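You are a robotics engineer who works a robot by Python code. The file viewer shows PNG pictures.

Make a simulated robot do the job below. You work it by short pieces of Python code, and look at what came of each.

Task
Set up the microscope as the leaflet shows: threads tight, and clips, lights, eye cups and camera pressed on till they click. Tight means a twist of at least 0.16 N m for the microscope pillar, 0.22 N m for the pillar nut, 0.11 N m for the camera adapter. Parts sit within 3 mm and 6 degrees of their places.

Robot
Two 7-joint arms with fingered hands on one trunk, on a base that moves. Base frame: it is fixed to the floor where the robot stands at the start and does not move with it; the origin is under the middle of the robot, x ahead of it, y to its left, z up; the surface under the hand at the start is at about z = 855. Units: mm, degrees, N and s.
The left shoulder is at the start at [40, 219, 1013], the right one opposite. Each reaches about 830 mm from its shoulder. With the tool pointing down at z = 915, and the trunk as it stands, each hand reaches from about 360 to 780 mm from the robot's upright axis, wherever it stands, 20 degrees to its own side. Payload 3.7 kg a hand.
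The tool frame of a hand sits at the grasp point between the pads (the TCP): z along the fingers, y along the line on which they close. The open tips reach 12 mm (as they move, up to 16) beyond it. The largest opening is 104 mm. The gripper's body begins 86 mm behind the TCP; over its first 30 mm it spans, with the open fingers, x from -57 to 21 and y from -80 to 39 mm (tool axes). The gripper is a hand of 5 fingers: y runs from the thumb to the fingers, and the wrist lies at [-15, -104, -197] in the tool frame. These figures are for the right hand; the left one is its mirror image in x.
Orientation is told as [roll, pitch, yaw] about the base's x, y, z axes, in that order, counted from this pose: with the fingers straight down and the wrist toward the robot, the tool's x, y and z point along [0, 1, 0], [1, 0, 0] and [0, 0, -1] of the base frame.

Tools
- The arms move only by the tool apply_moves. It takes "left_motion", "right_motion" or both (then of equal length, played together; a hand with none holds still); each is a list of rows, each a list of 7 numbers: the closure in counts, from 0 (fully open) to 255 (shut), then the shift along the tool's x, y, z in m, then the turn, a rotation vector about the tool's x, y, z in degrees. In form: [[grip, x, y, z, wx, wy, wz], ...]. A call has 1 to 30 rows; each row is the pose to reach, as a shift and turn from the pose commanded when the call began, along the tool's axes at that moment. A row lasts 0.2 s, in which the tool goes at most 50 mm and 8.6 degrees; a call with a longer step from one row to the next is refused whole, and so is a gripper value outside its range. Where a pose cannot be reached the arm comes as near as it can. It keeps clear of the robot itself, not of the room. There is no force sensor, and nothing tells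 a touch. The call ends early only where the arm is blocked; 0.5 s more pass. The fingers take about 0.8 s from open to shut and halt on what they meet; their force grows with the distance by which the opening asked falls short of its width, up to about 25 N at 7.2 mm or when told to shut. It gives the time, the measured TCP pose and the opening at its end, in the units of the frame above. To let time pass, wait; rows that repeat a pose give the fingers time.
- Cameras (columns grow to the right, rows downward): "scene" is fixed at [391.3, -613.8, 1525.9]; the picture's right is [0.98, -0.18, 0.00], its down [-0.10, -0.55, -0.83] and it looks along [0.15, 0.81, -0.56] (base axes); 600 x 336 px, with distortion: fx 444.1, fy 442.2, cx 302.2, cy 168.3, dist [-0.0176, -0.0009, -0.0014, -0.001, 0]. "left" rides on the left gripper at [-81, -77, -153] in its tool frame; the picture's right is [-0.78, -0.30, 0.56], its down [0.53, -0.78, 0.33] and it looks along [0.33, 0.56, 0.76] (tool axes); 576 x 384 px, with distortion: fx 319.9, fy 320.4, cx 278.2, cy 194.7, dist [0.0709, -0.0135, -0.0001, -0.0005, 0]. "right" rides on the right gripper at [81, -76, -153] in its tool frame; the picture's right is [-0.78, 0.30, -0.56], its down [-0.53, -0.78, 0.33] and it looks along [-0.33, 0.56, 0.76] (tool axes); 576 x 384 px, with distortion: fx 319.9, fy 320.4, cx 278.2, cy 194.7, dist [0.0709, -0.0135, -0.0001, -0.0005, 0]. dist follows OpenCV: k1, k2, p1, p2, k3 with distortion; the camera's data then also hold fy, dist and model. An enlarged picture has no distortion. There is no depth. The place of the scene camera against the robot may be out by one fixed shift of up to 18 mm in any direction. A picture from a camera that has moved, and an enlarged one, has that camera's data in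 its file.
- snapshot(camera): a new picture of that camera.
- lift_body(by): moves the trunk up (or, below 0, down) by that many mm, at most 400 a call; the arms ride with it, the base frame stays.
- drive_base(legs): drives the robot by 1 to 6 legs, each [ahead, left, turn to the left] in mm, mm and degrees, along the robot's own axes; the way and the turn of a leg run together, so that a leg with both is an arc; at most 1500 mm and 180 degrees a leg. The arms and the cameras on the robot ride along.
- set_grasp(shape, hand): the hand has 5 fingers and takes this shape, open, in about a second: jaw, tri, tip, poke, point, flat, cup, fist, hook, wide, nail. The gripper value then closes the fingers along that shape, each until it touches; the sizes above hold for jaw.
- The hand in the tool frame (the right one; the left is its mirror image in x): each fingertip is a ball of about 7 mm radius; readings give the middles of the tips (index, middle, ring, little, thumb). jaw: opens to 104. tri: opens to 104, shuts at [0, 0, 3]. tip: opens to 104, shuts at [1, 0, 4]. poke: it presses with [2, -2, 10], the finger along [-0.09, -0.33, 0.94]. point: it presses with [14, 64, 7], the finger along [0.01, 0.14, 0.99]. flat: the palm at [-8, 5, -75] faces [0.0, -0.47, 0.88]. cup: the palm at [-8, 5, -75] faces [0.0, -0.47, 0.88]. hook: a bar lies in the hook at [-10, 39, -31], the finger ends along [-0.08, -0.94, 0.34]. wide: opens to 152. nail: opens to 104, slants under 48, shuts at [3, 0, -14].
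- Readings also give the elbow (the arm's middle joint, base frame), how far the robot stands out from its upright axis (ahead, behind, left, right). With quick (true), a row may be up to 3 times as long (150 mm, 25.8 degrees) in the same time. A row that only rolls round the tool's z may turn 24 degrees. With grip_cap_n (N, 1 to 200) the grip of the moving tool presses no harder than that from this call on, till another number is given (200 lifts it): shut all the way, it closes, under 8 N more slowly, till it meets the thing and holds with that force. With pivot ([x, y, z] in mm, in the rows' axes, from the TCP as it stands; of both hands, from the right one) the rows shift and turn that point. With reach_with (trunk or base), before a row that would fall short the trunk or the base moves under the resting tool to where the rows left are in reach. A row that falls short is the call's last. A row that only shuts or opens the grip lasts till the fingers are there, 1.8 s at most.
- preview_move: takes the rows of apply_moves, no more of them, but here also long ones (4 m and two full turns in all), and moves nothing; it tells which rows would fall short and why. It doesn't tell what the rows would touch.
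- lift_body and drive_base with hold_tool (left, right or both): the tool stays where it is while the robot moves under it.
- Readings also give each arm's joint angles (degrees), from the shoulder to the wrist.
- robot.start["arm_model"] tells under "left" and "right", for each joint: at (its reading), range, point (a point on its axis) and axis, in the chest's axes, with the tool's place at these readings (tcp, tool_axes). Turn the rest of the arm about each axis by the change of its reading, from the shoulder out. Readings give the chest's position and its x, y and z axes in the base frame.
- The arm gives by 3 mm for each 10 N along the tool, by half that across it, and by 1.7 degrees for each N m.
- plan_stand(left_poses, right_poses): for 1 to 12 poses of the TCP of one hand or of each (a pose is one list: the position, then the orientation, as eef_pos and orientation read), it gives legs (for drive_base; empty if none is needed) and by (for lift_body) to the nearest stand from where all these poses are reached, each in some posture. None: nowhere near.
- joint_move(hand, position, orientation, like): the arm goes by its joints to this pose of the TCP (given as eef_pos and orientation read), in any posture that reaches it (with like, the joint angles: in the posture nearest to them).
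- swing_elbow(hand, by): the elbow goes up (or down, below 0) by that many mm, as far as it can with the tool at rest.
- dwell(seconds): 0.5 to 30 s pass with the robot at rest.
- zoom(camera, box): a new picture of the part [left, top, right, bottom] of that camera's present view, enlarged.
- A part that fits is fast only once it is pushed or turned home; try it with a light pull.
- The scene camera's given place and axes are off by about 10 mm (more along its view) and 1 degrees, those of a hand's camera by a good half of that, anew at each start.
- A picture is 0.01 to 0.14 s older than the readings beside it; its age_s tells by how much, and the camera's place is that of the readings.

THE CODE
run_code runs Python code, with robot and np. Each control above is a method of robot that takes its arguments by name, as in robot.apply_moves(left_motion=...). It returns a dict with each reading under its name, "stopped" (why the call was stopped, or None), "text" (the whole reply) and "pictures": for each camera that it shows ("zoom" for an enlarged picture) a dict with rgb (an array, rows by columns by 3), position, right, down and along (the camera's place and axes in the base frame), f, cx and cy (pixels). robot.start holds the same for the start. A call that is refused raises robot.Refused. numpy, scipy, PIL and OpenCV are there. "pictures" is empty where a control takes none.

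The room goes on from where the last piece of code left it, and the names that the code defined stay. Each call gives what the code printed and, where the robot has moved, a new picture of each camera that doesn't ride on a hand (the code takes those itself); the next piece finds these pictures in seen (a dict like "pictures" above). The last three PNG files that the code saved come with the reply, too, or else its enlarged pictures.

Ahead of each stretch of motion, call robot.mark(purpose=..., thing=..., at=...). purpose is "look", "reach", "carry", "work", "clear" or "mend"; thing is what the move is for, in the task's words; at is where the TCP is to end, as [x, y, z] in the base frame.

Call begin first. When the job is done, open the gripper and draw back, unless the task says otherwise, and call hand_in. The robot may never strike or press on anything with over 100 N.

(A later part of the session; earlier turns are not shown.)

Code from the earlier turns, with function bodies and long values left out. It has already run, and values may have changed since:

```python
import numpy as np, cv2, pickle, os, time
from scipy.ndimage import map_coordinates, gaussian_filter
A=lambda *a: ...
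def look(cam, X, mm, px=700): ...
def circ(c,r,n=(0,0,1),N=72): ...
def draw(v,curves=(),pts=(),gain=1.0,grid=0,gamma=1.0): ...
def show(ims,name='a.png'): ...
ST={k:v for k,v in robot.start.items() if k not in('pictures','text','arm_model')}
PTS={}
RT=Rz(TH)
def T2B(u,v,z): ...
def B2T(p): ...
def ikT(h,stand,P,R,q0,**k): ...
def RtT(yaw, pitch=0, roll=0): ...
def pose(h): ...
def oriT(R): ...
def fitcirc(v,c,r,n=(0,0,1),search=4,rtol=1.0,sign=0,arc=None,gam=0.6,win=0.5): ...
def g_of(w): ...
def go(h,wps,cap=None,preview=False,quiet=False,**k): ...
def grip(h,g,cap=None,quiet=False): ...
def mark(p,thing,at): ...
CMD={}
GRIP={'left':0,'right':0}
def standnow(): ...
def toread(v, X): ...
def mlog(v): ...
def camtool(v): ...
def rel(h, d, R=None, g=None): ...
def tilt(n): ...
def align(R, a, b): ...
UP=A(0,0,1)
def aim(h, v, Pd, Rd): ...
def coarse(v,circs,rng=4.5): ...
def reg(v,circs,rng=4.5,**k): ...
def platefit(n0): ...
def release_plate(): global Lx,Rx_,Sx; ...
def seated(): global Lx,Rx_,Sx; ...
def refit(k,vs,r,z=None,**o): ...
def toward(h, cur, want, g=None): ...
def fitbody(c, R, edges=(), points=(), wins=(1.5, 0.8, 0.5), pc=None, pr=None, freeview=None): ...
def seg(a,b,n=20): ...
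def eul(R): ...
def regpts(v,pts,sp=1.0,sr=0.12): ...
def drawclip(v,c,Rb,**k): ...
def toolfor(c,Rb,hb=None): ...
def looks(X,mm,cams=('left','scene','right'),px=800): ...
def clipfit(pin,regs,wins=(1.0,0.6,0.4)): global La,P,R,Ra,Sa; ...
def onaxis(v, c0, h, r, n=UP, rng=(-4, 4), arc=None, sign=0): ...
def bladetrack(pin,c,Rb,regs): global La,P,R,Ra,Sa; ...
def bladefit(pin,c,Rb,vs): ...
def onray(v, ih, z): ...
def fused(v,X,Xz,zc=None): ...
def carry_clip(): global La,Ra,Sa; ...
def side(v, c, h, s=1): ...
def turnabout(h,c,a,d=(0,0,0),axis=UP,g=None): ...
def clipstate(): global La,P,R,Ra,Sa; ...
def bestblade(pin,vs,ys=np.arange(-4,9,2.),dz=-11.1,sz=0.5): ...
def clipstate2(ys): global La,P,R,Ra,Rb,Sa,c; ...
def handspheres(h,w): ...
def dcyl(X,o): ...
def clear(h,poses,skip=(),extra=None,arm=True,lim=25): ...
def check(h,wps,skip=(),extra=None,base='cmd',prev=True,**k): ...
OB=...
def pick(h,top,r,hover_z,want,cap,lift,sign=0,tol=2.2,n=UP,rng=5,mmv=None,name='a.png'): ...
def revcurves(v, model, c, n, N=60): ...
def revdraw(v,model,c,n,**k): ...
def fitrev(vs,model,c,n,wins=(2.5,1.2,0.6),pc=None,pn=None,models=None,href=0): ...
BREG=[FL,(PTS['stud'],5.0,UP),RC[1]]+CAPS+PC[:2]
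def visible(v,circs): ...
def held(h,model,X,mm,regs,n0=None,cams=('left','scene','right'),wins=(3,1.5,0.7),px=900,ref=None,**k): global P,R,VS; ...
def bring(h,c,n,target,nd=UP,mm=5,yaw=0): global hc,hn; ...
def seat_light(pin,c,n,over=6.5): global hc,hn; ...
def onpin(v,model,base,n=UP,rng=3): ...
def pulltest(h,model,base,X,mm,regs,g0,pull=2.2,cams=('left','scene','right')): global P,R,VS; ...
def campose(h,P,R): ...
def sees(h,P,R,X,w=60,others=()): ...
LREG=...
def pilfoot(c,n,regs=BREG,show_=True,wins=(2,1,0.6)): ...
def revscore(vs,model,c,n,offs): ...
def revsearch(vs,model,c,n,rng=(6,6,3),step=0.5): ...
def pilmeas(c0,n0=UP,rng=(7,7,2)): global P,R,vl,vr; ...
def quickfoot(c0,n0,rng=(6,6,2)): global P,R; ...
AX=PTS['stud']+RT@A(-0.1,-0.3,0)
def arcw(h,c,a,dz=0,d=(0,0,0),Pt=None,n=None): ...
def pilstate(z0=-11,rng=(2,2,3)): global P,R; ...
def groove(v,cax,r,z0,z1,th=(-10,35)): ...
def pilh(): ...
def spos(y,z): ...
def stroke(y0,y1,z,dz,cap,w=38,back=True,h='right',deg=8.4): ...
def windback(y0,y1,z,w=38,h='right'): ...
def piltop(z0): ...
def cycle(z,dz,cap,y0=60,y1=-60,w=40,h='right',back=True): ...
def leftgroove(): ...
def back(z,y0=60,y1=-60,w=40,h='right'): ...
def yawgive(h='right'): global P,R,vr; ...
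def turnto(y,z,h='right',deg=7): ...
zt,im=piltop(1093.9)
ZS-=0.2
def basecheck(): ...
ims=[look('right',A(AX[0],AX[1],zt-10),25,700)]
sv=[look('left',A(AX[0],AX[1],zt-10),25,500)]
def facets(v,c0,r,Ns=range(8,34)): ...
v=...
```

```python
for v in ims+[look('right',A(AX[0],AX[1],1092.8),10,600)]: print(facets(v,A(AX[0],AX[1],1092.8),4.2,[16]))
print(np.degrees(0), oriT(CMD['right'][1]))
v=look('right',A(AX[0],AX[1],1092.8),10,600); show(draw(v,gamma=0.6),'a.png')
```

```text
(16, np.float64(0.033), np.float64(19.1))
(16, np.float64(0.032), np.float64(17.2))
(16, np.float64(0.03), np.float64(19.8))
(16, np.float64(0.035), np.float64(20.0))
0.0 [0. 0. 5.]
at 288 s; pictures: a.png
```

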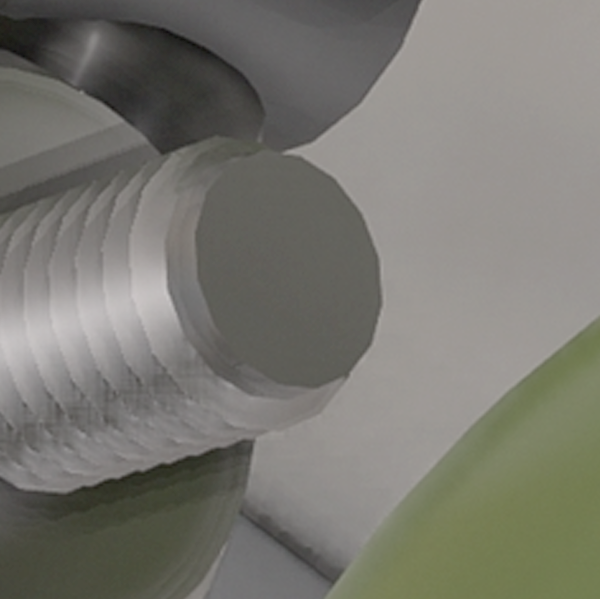

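```python
for k in('stud',): OB.pop(k,None)
OB['pillar']=(781.7,-442,12.5,870,1079); OB['pillarS']=(781.7,-442,5,1079,1093)
print(B2T(RtT(0,0,35)[:,2]),B2T(RtT(0,0,35)[:,0]))
def hclear(h,p,R,w,skip=()):
    clear(h,[(T2B(*p),R,g_of(w))],skip,lim=40)
q0=A(ST['right_joint angles'])
for y in(-40,-20,0,20,40):
    print('yaw',y)
    for p in[(659.5,-226,945),(659.5,-226,1190),(782,-442,1190),(782,-442,970)]:
        q,e,pts=ikT('right',standnow(),T2B(*p),RtT(y,0,35),q0,pull=2); print('   ',p,q.round(0),round(e,1),B2T(pts[3]).round(0))
    hclear('right',(659.5,-226,945),RtT(y,0,35),55,skip=('spL',)); hclear('right',(782,-442,970),RtT(y,0,35),55)
```

```text
[-0.    0.57 -0.82] [0.   0.82 0.57]
yaw -40
    (659.5, -226, 945) [ 47.   5. -61.  98.  -0. -94. 112.] 0.3 [ 401. -512.  994.]
    (659.5, -226, 1190) [101.  11. -77.  96.  53. -99. 130.] 0.2 [ 469. -538. 1272.]
    (782, -442, 1190) [ 91.  34. -65.  84.  51. -82.  96.] 0.1 [ 435. -660. 1217.]
    (782, -442, 970) [ 56.  32. -54.  88.  25. -69.  97.] 0.1 [ 401. -654. 1062.]
 clearance right 1 rows: []
 clearance right 1 rows: [('pillar', (13.9, 0, 0)), ('ltR', (16.7, 0, 16)), ('ltL', (22.3, 0, 0))]
yaw -20
    (659.5, -226, 945) [ 50.  15. -62. 101.  16. -77.  99.] 0.1 [ 407. -566. 1012.]
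    (659.5, -226, 1190) [ 97.  18. -72.  98.  56. -85. 110.] 0.1 [ 465. -580. 1247.]
    (782, -442, 1190) [ 88.  36. -60.  78.  65. -72.  70.] 0.1 [ 427. -674. 1209.]
    (782, -442, 970) [ 59.  37. -56.  82.  47. -53.  72.] 0.0 [ 395. -678. 1082.]
 clearance right 1 rows: []
 clearance right 1 rows: [('pillar', (13.8, 0, 0)), ('ltR', (17.0, 0, 16)), ('ltL', (32.4, 0, 0))]
yaw 0
    (659.5, -226, 945) [ 55.  22. -64.  97.  36. -60.  80.] 0.1 [ 414. -602. 1039.]
    (659.5, -226, 1190) [ 92.  22. -67.  95.  67. -72.  84.] 0.1 [ 461. -604. 1226.]
    (782, -442, 1190) [ 87.  33. -53.  64.  81. -72.  38.] 0.1 [ 436. -659. 1203.]
    (782, -442, 970) [ 61.  35. -52.  69.  74. -52.  32.] 0.0 [ 404. -668. 1085.]
 clearance right 1 rows: []
 clearance right 1 rows: [('pillar', (13.8, 0, 0)), ('ltR', (27.0, 0, 16))]
yaw 20
    (659.5, -226, 945) [ 59.  23. -64.  87.  63. -51.  46.] 0.0 [ 423. -607. 1058.]
    (659.5, -226, 1190) [ 89.  21. -62.  84.  83. -69.  54.] 0.1 [ 463. -599. 1209.]
    (782, -442, 1190) [ 91.  23. -45.  38.  89. -82.   5.] 0.2 [ 459. -609. 1223.]
    (782, -442, 970) [ 65.  25. -42.  45.  87. -66.  -6.] 0.1 [ 435. -621. 1097.]
 clearance right 1 rows: []
 clearance right 1 rows: [('pillar', (13.8, 0, 0)), ('ltR', (27.9, 0, 1))]
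yaw 40
    (659.5, -226, 945) [ 60.  16. -57.  70.  85. -60.   9.] 0.1 [ 435. -574. 1059.]
    (659.5, -226, 1190) [ 87.  15. -55.  67.  96. -76.  23.] 0.1 [ 472. -565. 1202.]
    (782, -442, 1190) [101.  11. -35.   4.  82. -95. -27.] 28.8 [ 466. -547. 1281.]
    (782, -442, 970) [ 72.  15. -28.  24.  79. -83. -32.] 23.9 [ 461. -573. 1127.]
 clearance right 1 rows: []
 clearance right 1 rows: [('pillar', (13.8, 0, 0)), ('ltR', (21.6, 0, 1))]
at 288 s; pictures: none, as the robot has not moved
```

```python
RS=RtT(0,0,35); GP=A(0,0.5,3.5)
hov=PTS['spL']+A(0,0,22)-RS@GP
Pc,Rc=CMD['right']
wr=[(A(Pc[0],Pc[1],1125),Rc,g_of(48)),(T2B(700,-330,1110),RtT(0,0,20),g_of(58)),(hov+A(0,0,35),RS,g_of(60)),(hov,RS)]
GRIP['right']=g_of(44); check('right',wr,blend=25); GRIP['right']=255
mark('clear','microscope pillar',wr[0][0]); grip('right',g_of(44),quiet=True)
mark('reach','long spacer',hov-A(0,0,39))
go('right',wr,base='cmd',blend=25)
v=look('right',PTS['spL'],45,800); mlog(v)
f=fitcirc(v,PTS['spL'],13,search=6,rtol=0.3); print(f[1:],B2T(f[0]-PTS['spL']))
P,R=camtool(v); print('top from TCP',B2T(toread(v,f[0])-P), 'reading',B2T(PTS['spL']-pose('right')[0]))
show([draw(v,[circ(f[0],f[1]),circ(f[0],18.7)],gamma=0.7),look('left',PTS['spL'],70,800)],'a.png')
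```

```text
clearance right 26 rows: [('pillar', (8.1, 0, 0)), ('pillarS', (16.1, 1, 0)), ('spL', (17.0, 25, 8))]
  11 every row is in reach
right T [ 657.79 -225.84  989.2 ] [35.1  -0.1   0.25] w 58.0 q [ 69.  26. -74. 101.  43. -59.  88.] elb [ 437. -623. 1099.] t 292.2
   off from aim (table axes) [-1.18  2.31  0.75] [ 0.1  -0.1   0.25]
(np.float64(12.82545562372255), 0.9) [-1.05 -0.52  0.  ]
top from TCP [  1.86  -1.25 -24.79] reading [  1.68  -0.3  -25.62]
at 292 s; pictures: scene, a.png
```

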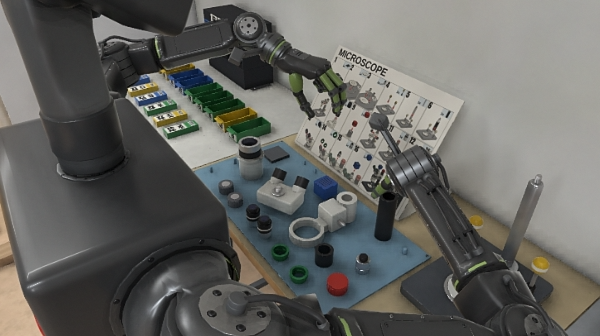

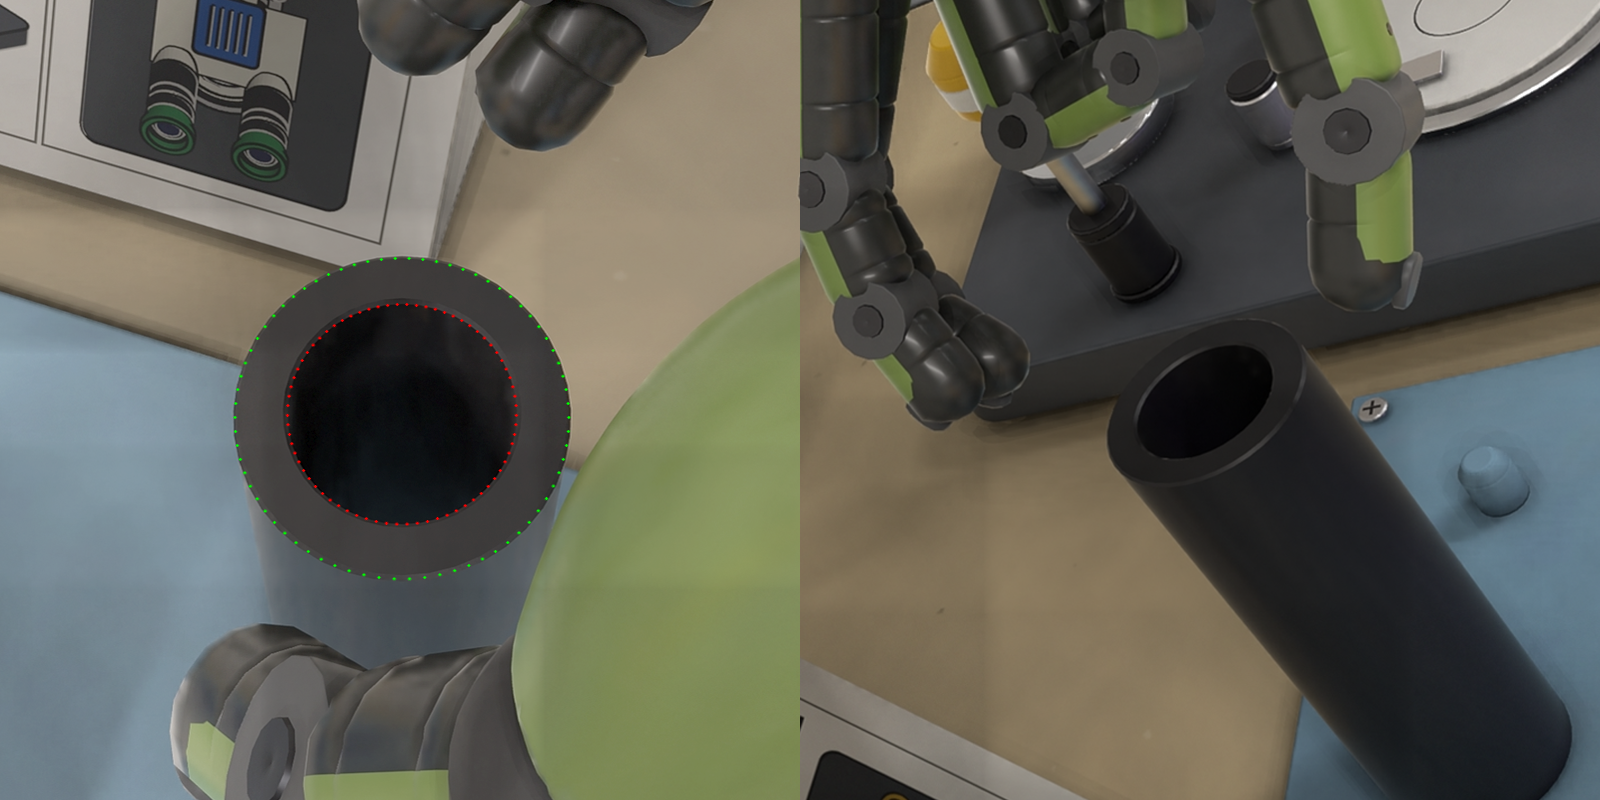

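```python
d=RT@A(1.3,-2.9,0)
go('right',[rel('right',d+A(0,0,-10)),rel('right',d+A(0,0,-42))],base='cmd',mm=16,blend=5)
v=look('right',PTS['spL'],45,800); mlog(v)
f=fitcirc(v,PTS['spL'],12.8,search=6,rtol=0.3); print(f[1:],B2T(f[0]-PTS['spL']))
P,R=camtool(v); print('top from TCP',B2T(toread(v,f[0])-P), 'reading',B2T(PTS['spL']-pose('right')[0]),ST['right_fingertips'])
show([draw(v,[circ(f[0],f[1]),circ(f[0],18.7)],gamma=0.7),look('left',PTS['spL'],70,800)],'b.png')
```

```text
right T [ 659.25 -231.26  945.8 ] [35.    0.    0.25] w 58.0 q [ 65.  26. -76.  98.  39. -54.  88.] elb [ 429. -623. 1082.] t 293.4
   off from aim (table axes) [-1.02 -0.21 -0.65] [ 0.   -0.    0.25]
(np.float64(12.93393914641957), 0.9222222222222222) [-1.51 -0.89  0.  ]
top from TCP [-0.53  4.44 16.85] reading [ 0.22  5.11 17.78] [[9.1, 36.4, 4.5], [-9.5, 36.6, 4.2], [-24.9, -6.7, -56.0], [-35.4, -8.1, -62.2], [0.7, -38.2, 2.8]]
at 293 s; pictures: scene, b.png
```

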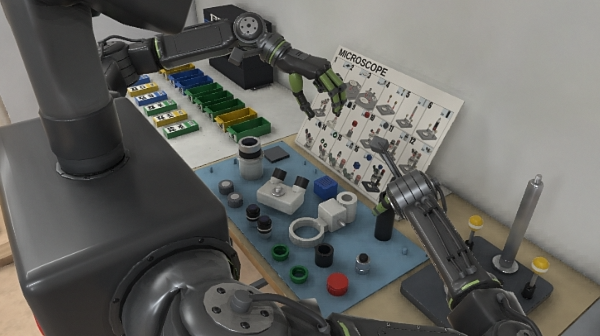

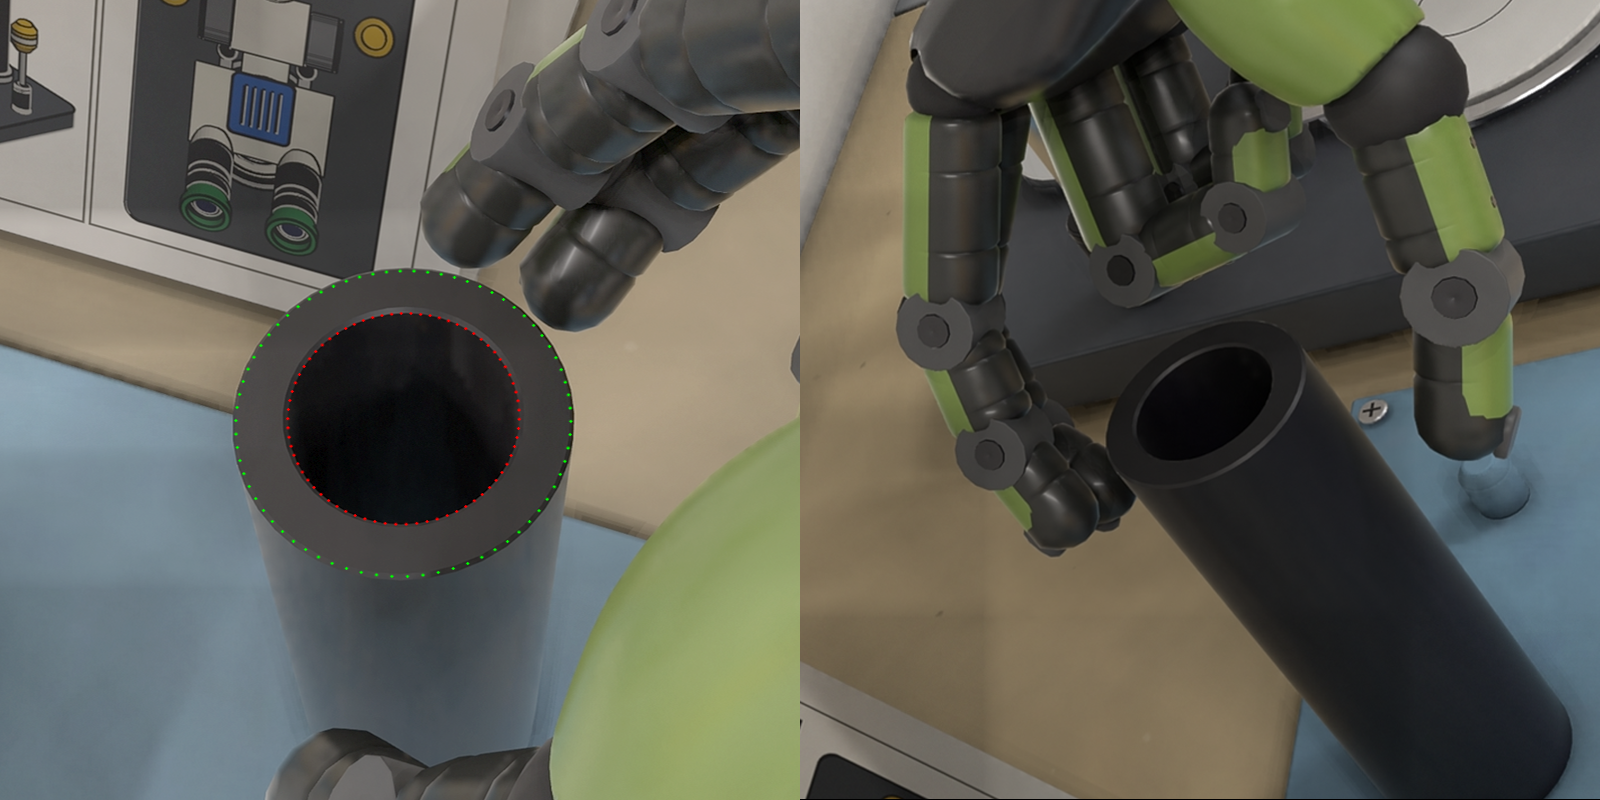

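```python
go('right',[rel('right',RT@A(-0.4,2.4,0))],base='cmd',mm=3,quiet=True)
v=look('right',PTS['spL'],45,800); mlog(v); f=fitcirc(v,PTS['spL'],12.8,search=6,rtol=0.3)
P,R=camtool(v); e=B2T(toread(v,f[0])-P); print('top from TCP',e)
SPL=[('c',0.3,18.7,'near'),('l',3,50,18.8),('l',50,105,18.8),('c',109.3,18.6,'far'),('c',109,12.85,'all')]
if abs(e[1]-2.2)<1.5:
    grip('right',255,cap=9)
    mark('carry','long spacer',T2B(781.7,-444,970))
    go('right',[rel('right',(0,0,30)),rel('right',(0,0,60))],base='cmd',mm=15,blend=0)
    P,R=pose('right'); c0=PTS['spL']+A(0,0,60-109.3)
    VS=looks(c0+A(0,0,55),80,('right','left','scene'),900)
    c,n,q=fitrev(VS[:2],SPL,c0,UP,(4,2,1)); print(B2T(c-c0),tilt(n),q,ST['right_fingertips'])
    show([revdraw(v,SPL,c,n,gamma=0.7) for v in VS[:2]],'a.png')
```

```text
top from TCP [ 1.1   1.39 16.4 ]
right T [ 658.15 -227.22  947.9 ] [35.    0.    0.25] w 30.0 q [ 65.  26. -76.  98.  39. -54.  89.] elb [ 429. -623. 1080.] t 296.0
   tips [[9.6, 21.5, 4.8], [-8.4, 21.3, 4.2], [-23.8, -7.1, -59.5], [-36.2, -8.1, -65.4], [-0.7, -24.9, 3.2]]
right T [ 659.14 -228.89 1007.5 ] [35.    0.    0.25] w 31.4 q [ 72.  26. -74. 101.  46. -60.  88.] elb [ 438. -624. 1114.] t 297.6
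   off from aim (table axes) [-0.73 -0.24  1.05] [ 0.   -0.    0.25]
[-0.81  3.21 -0.69] [-0.42 -1.41] [[129, 253], [196, 277]] [[9.6, 21.5, 4.8], [-8.4, 21.3, 4.2], [-25.3, -4.9, -64.7], [-36.4, -5.8, -70.5], [-0.7, -24.9, 3.2]]
at 298 s; pictures: scene, a.png
```

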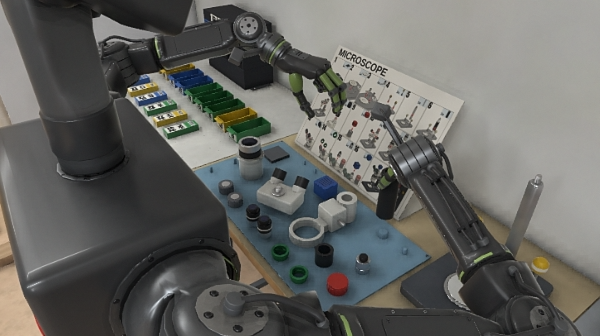

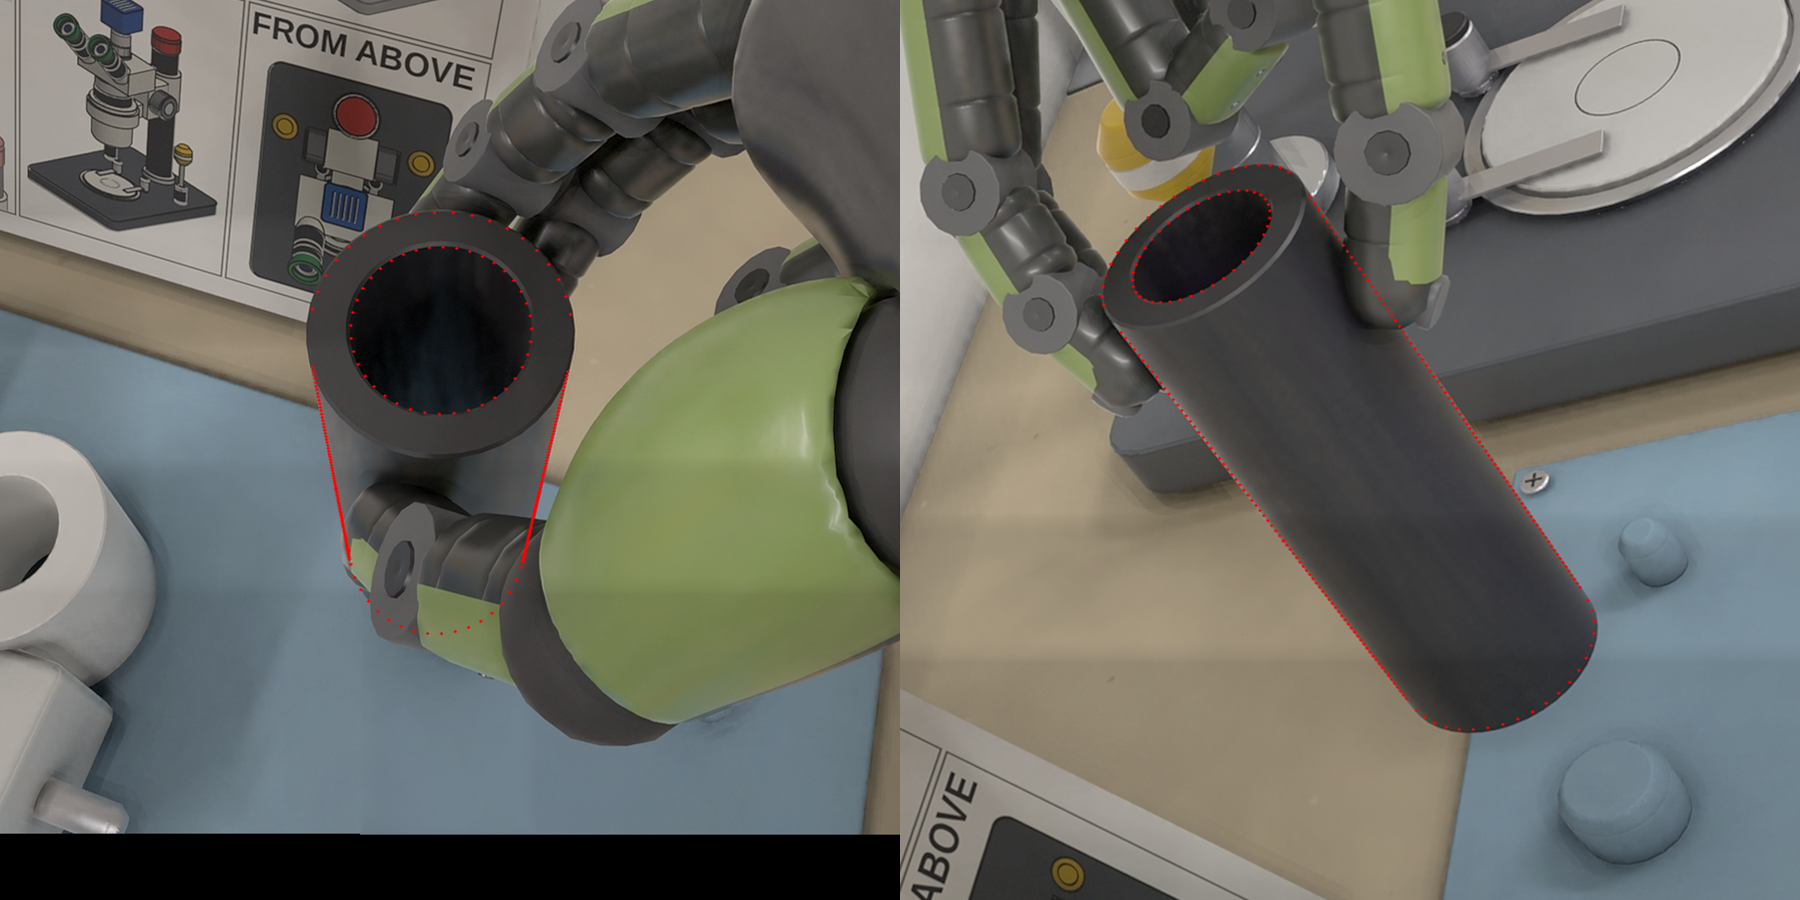

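```python
hc,hn=R.T@(c-P),R.T@n
vs=look('scene',A(AX[0],AX[1],985),130,1500)
PIL2=[('c',0.5,12.5,'near'),('l',3,60,12.5),('l',60,120,12.5),('l',120,193,12.5),('c',200,10.7,'far'),('l',203,211,5),('c',214,4.2,'all')]
cp,npil,q=fitrev([vs],PIL2,A(AX[0],AX[1],879),UP,(2,1,0.6),pc=(0.05,1,2),pn=0.1); print(B2T(cp),tilt(npil),q,B2T(cp+npil*214))
PT=cp+npil*214
Rd=align(R,hn,UP); tgt=PT+A(0,0,8)-Rd@hc+(CMD['right'][0]-P); Rd=Rd@R.T@CMD['right'][1]
wr=[(T2B(668,-245,1130),Rd),(T2B(720,-335,1205),Rd),(tgt+A(0,0,10),Rd),(tgt,Rd)]
ex=np.array([[*(hc+hn*s),18.8] for s in np.arange(12,100,15)]); OB.pop('spL')
check('right',wr,extra=ex,blend=30)
go('right',wr,base='cmd',mm=32,blend=30)
VS=looks(PT+A(0,0,35),90,('right','left','scene'),1000)
show([cv2.resize(v.img,(660,660),interpolation=cv2.INTER_AREA) for v in VS],'a.png')
```

```text
[ 781.61 -441.82  878.49] [0.01 0.01] [[272, 305]] [ 781.65 -441.77 1092.49]
 clearance right 27 rows: [('pillarS', (-0.4, 26, 'held')), ('pillar', (13.6, 26, 'held'))]
  11 every row is in reach
right T [ 782.4  -442.69 1193.2 ] [33.6   0.5   0.25] w 31.4 q [ 91.  34. -58.  63.  83. -72.  38.] elb [ 432. -662. 1217.] t 301.4
   off from aim (table axes) [-1.14  2.48 -0.25] [0.01 0.08 0.26]
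at 301 s; pictures: scene, a.png
```

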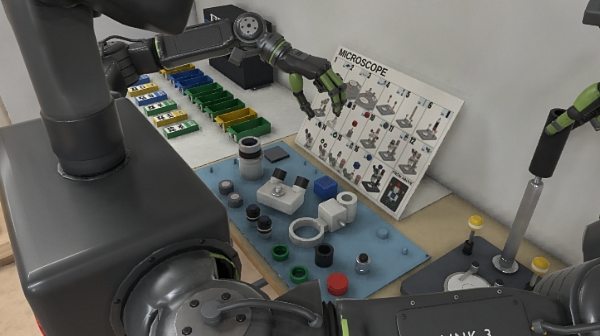

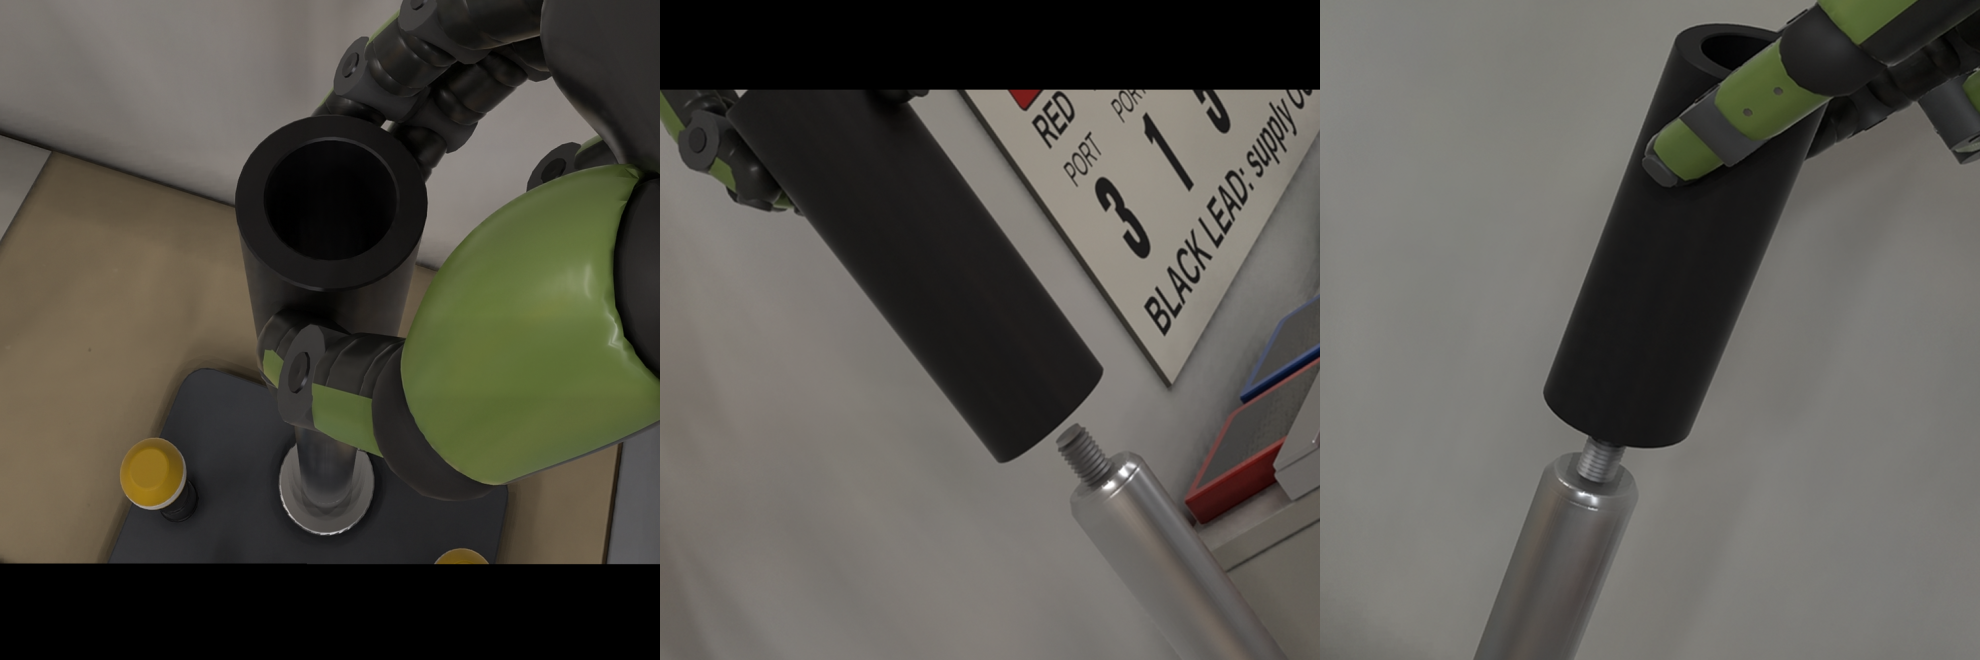

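```python
PTOP=[('l',130,193,12.5),('c',200,10.7,'far'),('l',203,211,5),('c',214,4.2,'far')]
def regleft():
    vl=look('left',T2B(735,-442,900),120,1300); reg(vl,BREG[:1]+BREG[2:]+LREG,verbose=False); return vl
def onpillar(model,c0,n0,mm=90,zc=35,top=PTOP,rng=(5,5,3),cams=('left','scene'),px=1100):
    global VS
    regleft(); VS=looks(PT+A(0,0,zc),mm,cams,px)
    a,na,q=fitrev(VS,top,cp,npil,(2,1,0.6),pn=0.05); ref=a+na*214; print('pillar top',B2T(ref-PT),q)
    c=revsearch(VS,model,c0,n0,rng); c,n,q=fitrev(VS,model,c,n0,(2.5,1.2,0.6)); print('part',B2T(c-ref),tilt(n),q)
    ims=[]
    for v in VS:
        im=revdraw(v,model,c,n,gamma=0.7); w=copy.copy(v); w.img=im; ims.append(cv2.resize(revdraw(w,top,a,na),(900,900),interpolation=cv2.INTER_AREA))
    show(ims,'a.png'); return c-(ref-PT),n
import copy
SPF=[('c',0.3,18.7,'near',1),('l',3,70,18.8,1)]
c,n=onpillar(SPF,PT+A(0,0,8),UP); P,R=pose('right'); print(R.T@(c-P),hc,R.T@n,hn)
```

```text
pillar top [ 0.29  0.09 -0.18] [[97, 121], [111, 120]]
part [0.62 1.01 6.5 ] [0.89 0.05] [[110, 110], [73, 91]]
[-50.54   0.7   79.54] [-48.98  -0.45  80.34] [ 0.55  0.01 -0.83] [ 0.55 -0.01 -0.83]
at 301 s; pictures: a.png
```

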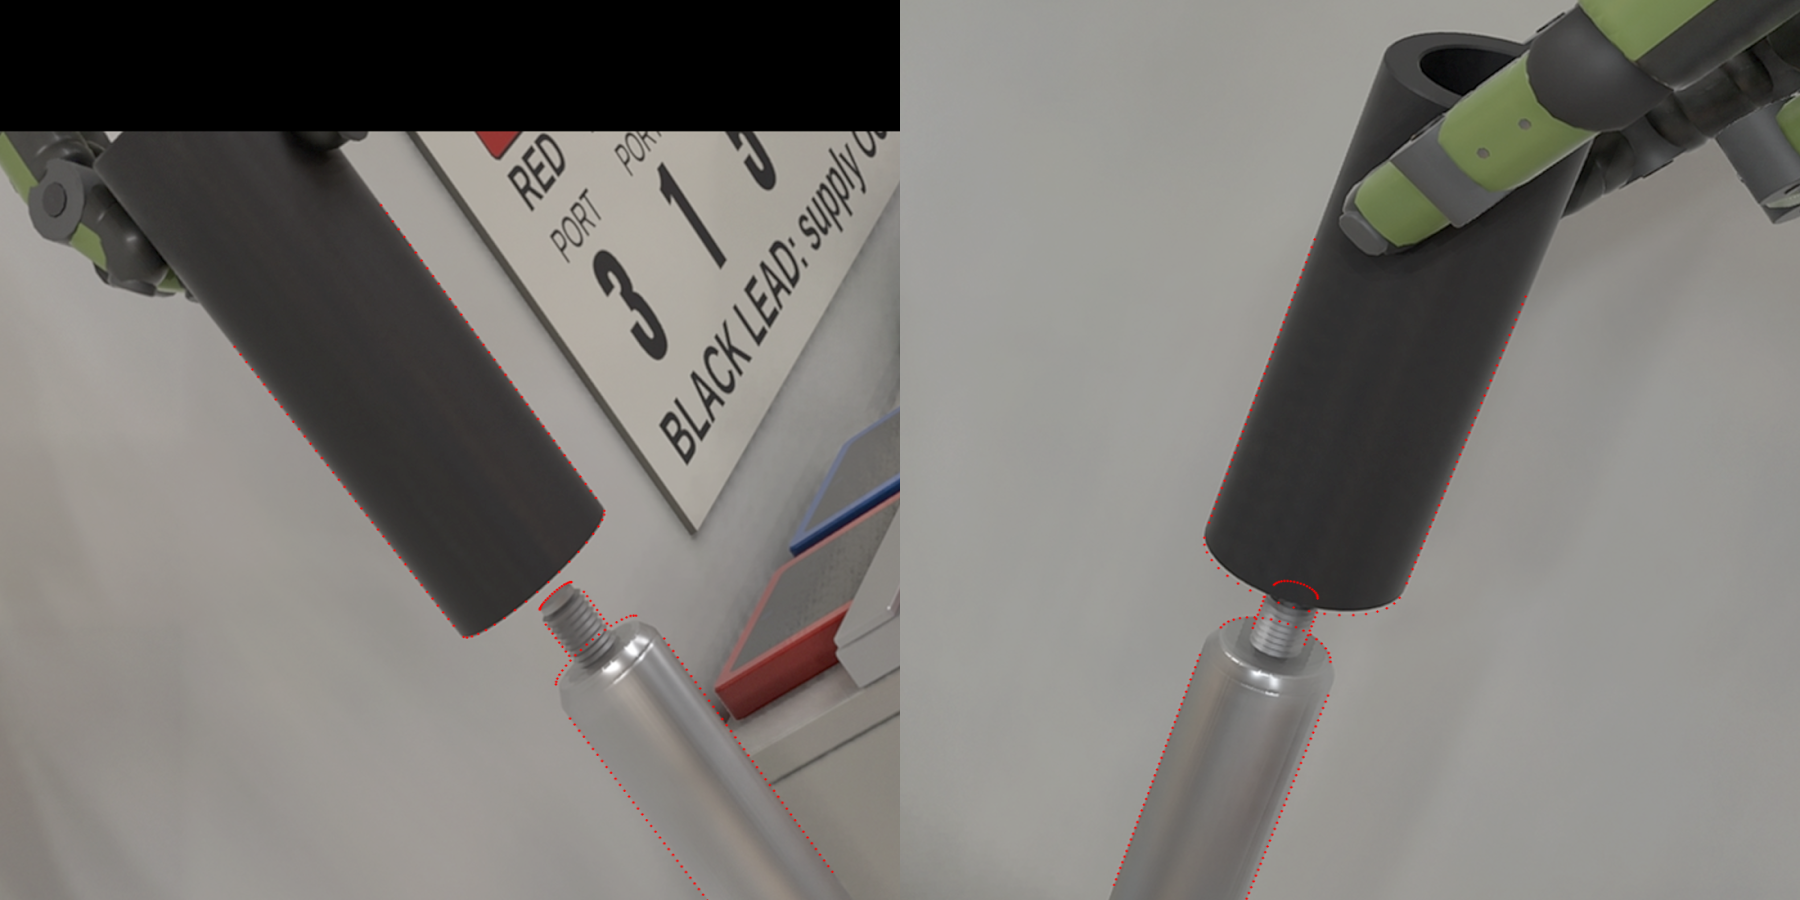

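```python
bring('right',c,n,PT+RT@A(0,1.5,-11),mm=6)
c,n=onpillar(SPF,PT+A(0,0,-11),UP,top=PTOP[:1]); P,R=pose('right'); print(B2T(P-CMD['right'][0]))
```

```text
pillar top [0.23 0.06 0.12] [[60, 66], [73, 73]]
part [  0.03   0.95 -10.67] [0.1  0.41] [[106, 108], [78, 94]]
[-1.07  0.58  1.26]
at 303 s; pictures: scene, a.png
```

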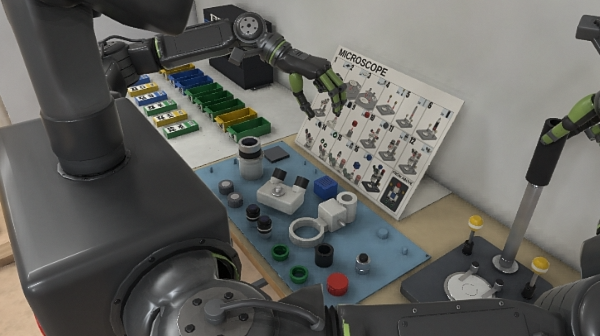

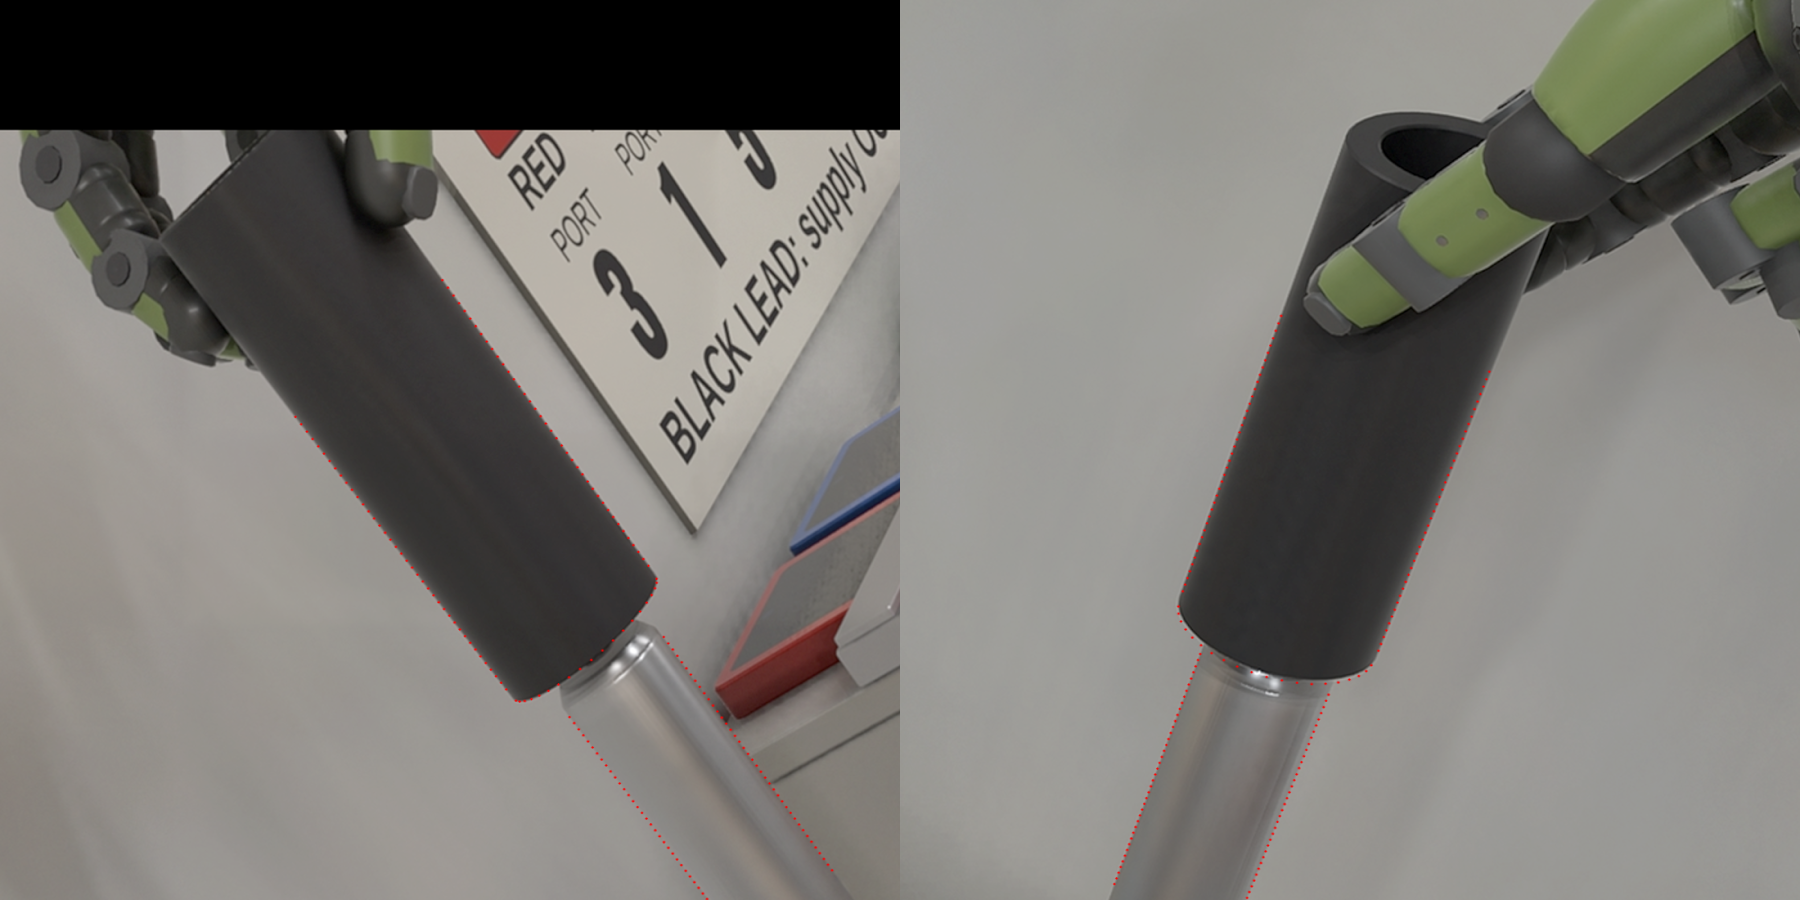

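```python
go('right',[rel('right',RT@A(0,-0.8,-2)),rel('right',RT@A(0,-0.9,-16))],base='cmd',mm=3,blend=0,quiet=True)
c,n=onpillar(SPF,PT+A(0,0,-26),UP,top=[('l',110,170,12.5)],rng=(3,3,13),zc=10); P,R=pose('right'); print(B2T(P-CMD['right'][0]))
```

```text
pillar top [ 0.26  0.08 -0.93] [[73, 73], [78, 78]]
part [  0.35   0.27 -25.81] [-0.13  0.92] [[110, 110], [79, 97]]
[-0.69  2.29  0.06]
at 304 s; pictures: scene, a.png
```

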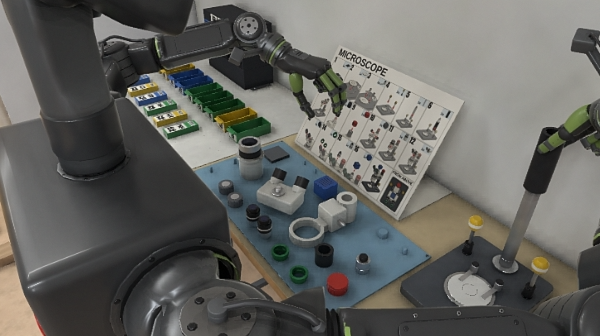

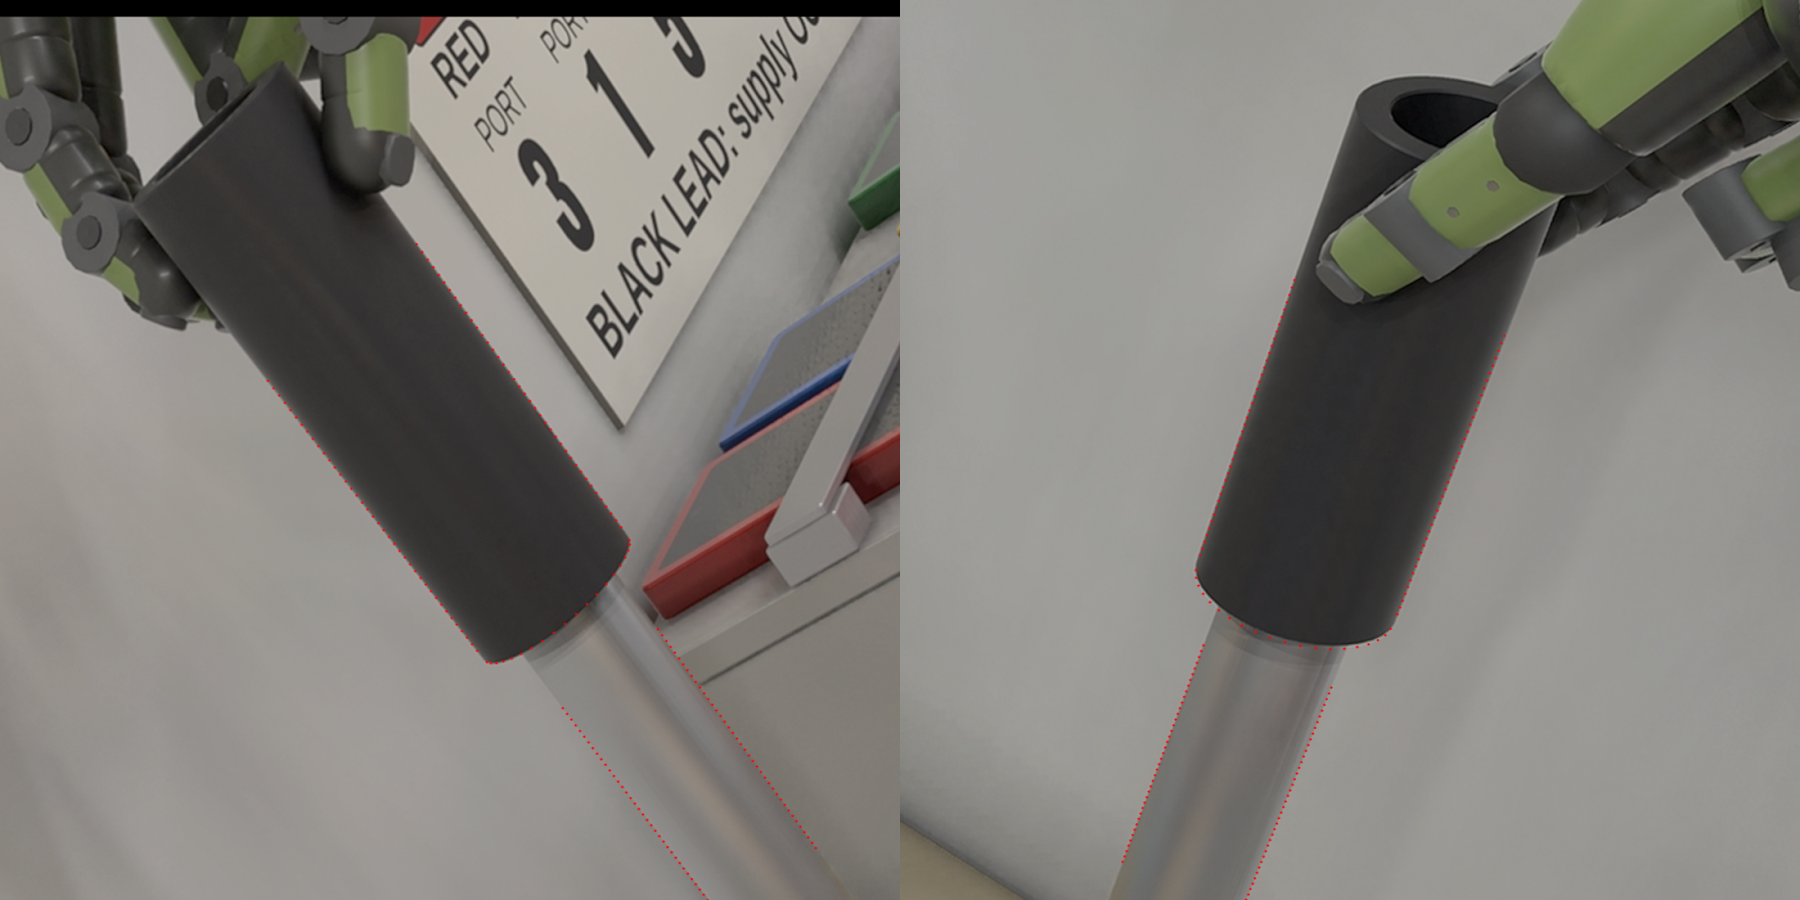

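```python
dz=878.5-(c[2]-0.9)
go('right',[rel('right',RT@A(-0.1,-1.5,-12)),rel('right',RT@A(-0.1,-1.0,dz+6))],base='cmd',mm=16,blend=0)
regleft(); VS=looks(A(AX[0],AX[1],930),80,('left','scene','right'),900)
c=revsearch(VS[:2],SPF,A(AX[0],AX[1],884),UP,(1,1,5)); c,n,q=fitrev(VS[:2],SPF,c,UP,(1.5,0.7)); print(B2T(c),tilt(n),q,ST['right_fingertips'])
show([cv2.resize(revdraw(v,SPF,c,n,gamma=0.7),(660,660),interpolation=cv2.INTER_AREA) for v in VS],'a.png')
```

```text
right T [ 781.05 -445.15  978.4 ] [33.6  -0.1   0.15] w 30.8 q [ 67.  38. -62.  71.  78. -49.  35.] elb [ 403. -685. 1109.] t 307.6
   off from aim (table axes) [-0.32  1.51 -0.27] [-0.03  0.37  0.15]
[ 781.15 -442.17  883.9 ] [-0.06 -0.07] [[43, 78], [109, 110]] [[9.2, 21.7, 3.9], [-8.9, 22.6, 4.2], [-25.8, -3.9, -66.6], [-36.9, -4.8, -70.2], [0.0, -24.0, 2.7]]
at 308 s; pictures: scene, a.png
```

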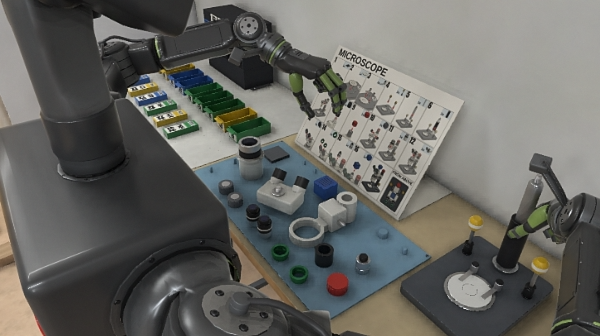

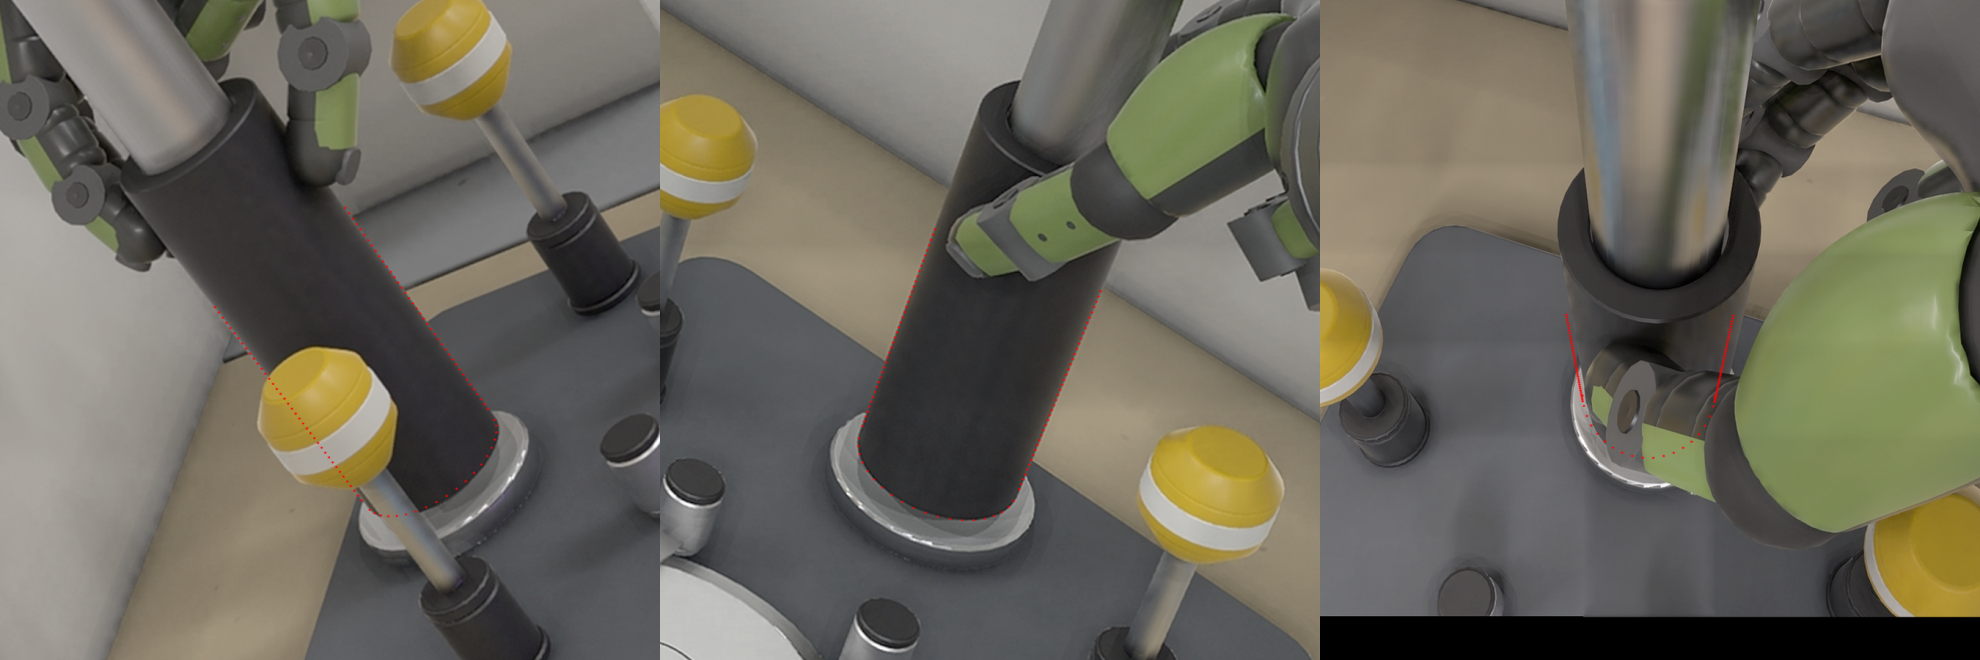

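```python
go('right',[rel('right',(0,0,-6.4))],base='cmd',mm=4,quiet=True)
mark('clear','long spacer',CMD['right'][0]); grip('right',g_of(58),quiet=True)
vs=look('scene',A(AX[0],AX[1],930),80,900); c,n,q=fitrev([vs],SPF,A(AX[0],AX[1],878.6),UP,(1.5,0.7),pc=(0.05,1,3),pn=0.2); print(B2T(c),q)
OB['spL']=(781.7,-442,18.8,870,988)
CS=look('scene',T2B(570,-131,880),115,1400); CL=look('left',T2B(570,-131,880),115,1400)
show([cv2.resize(v.img,(1000,1000),interpolation=cv2.INTER_AREA) for v in(CS,CL)],'a.png')
```

```text
[ 781.6  -442.25  878.98] [[92, 105]]
at 310 s; pictures: scene, a.png
```

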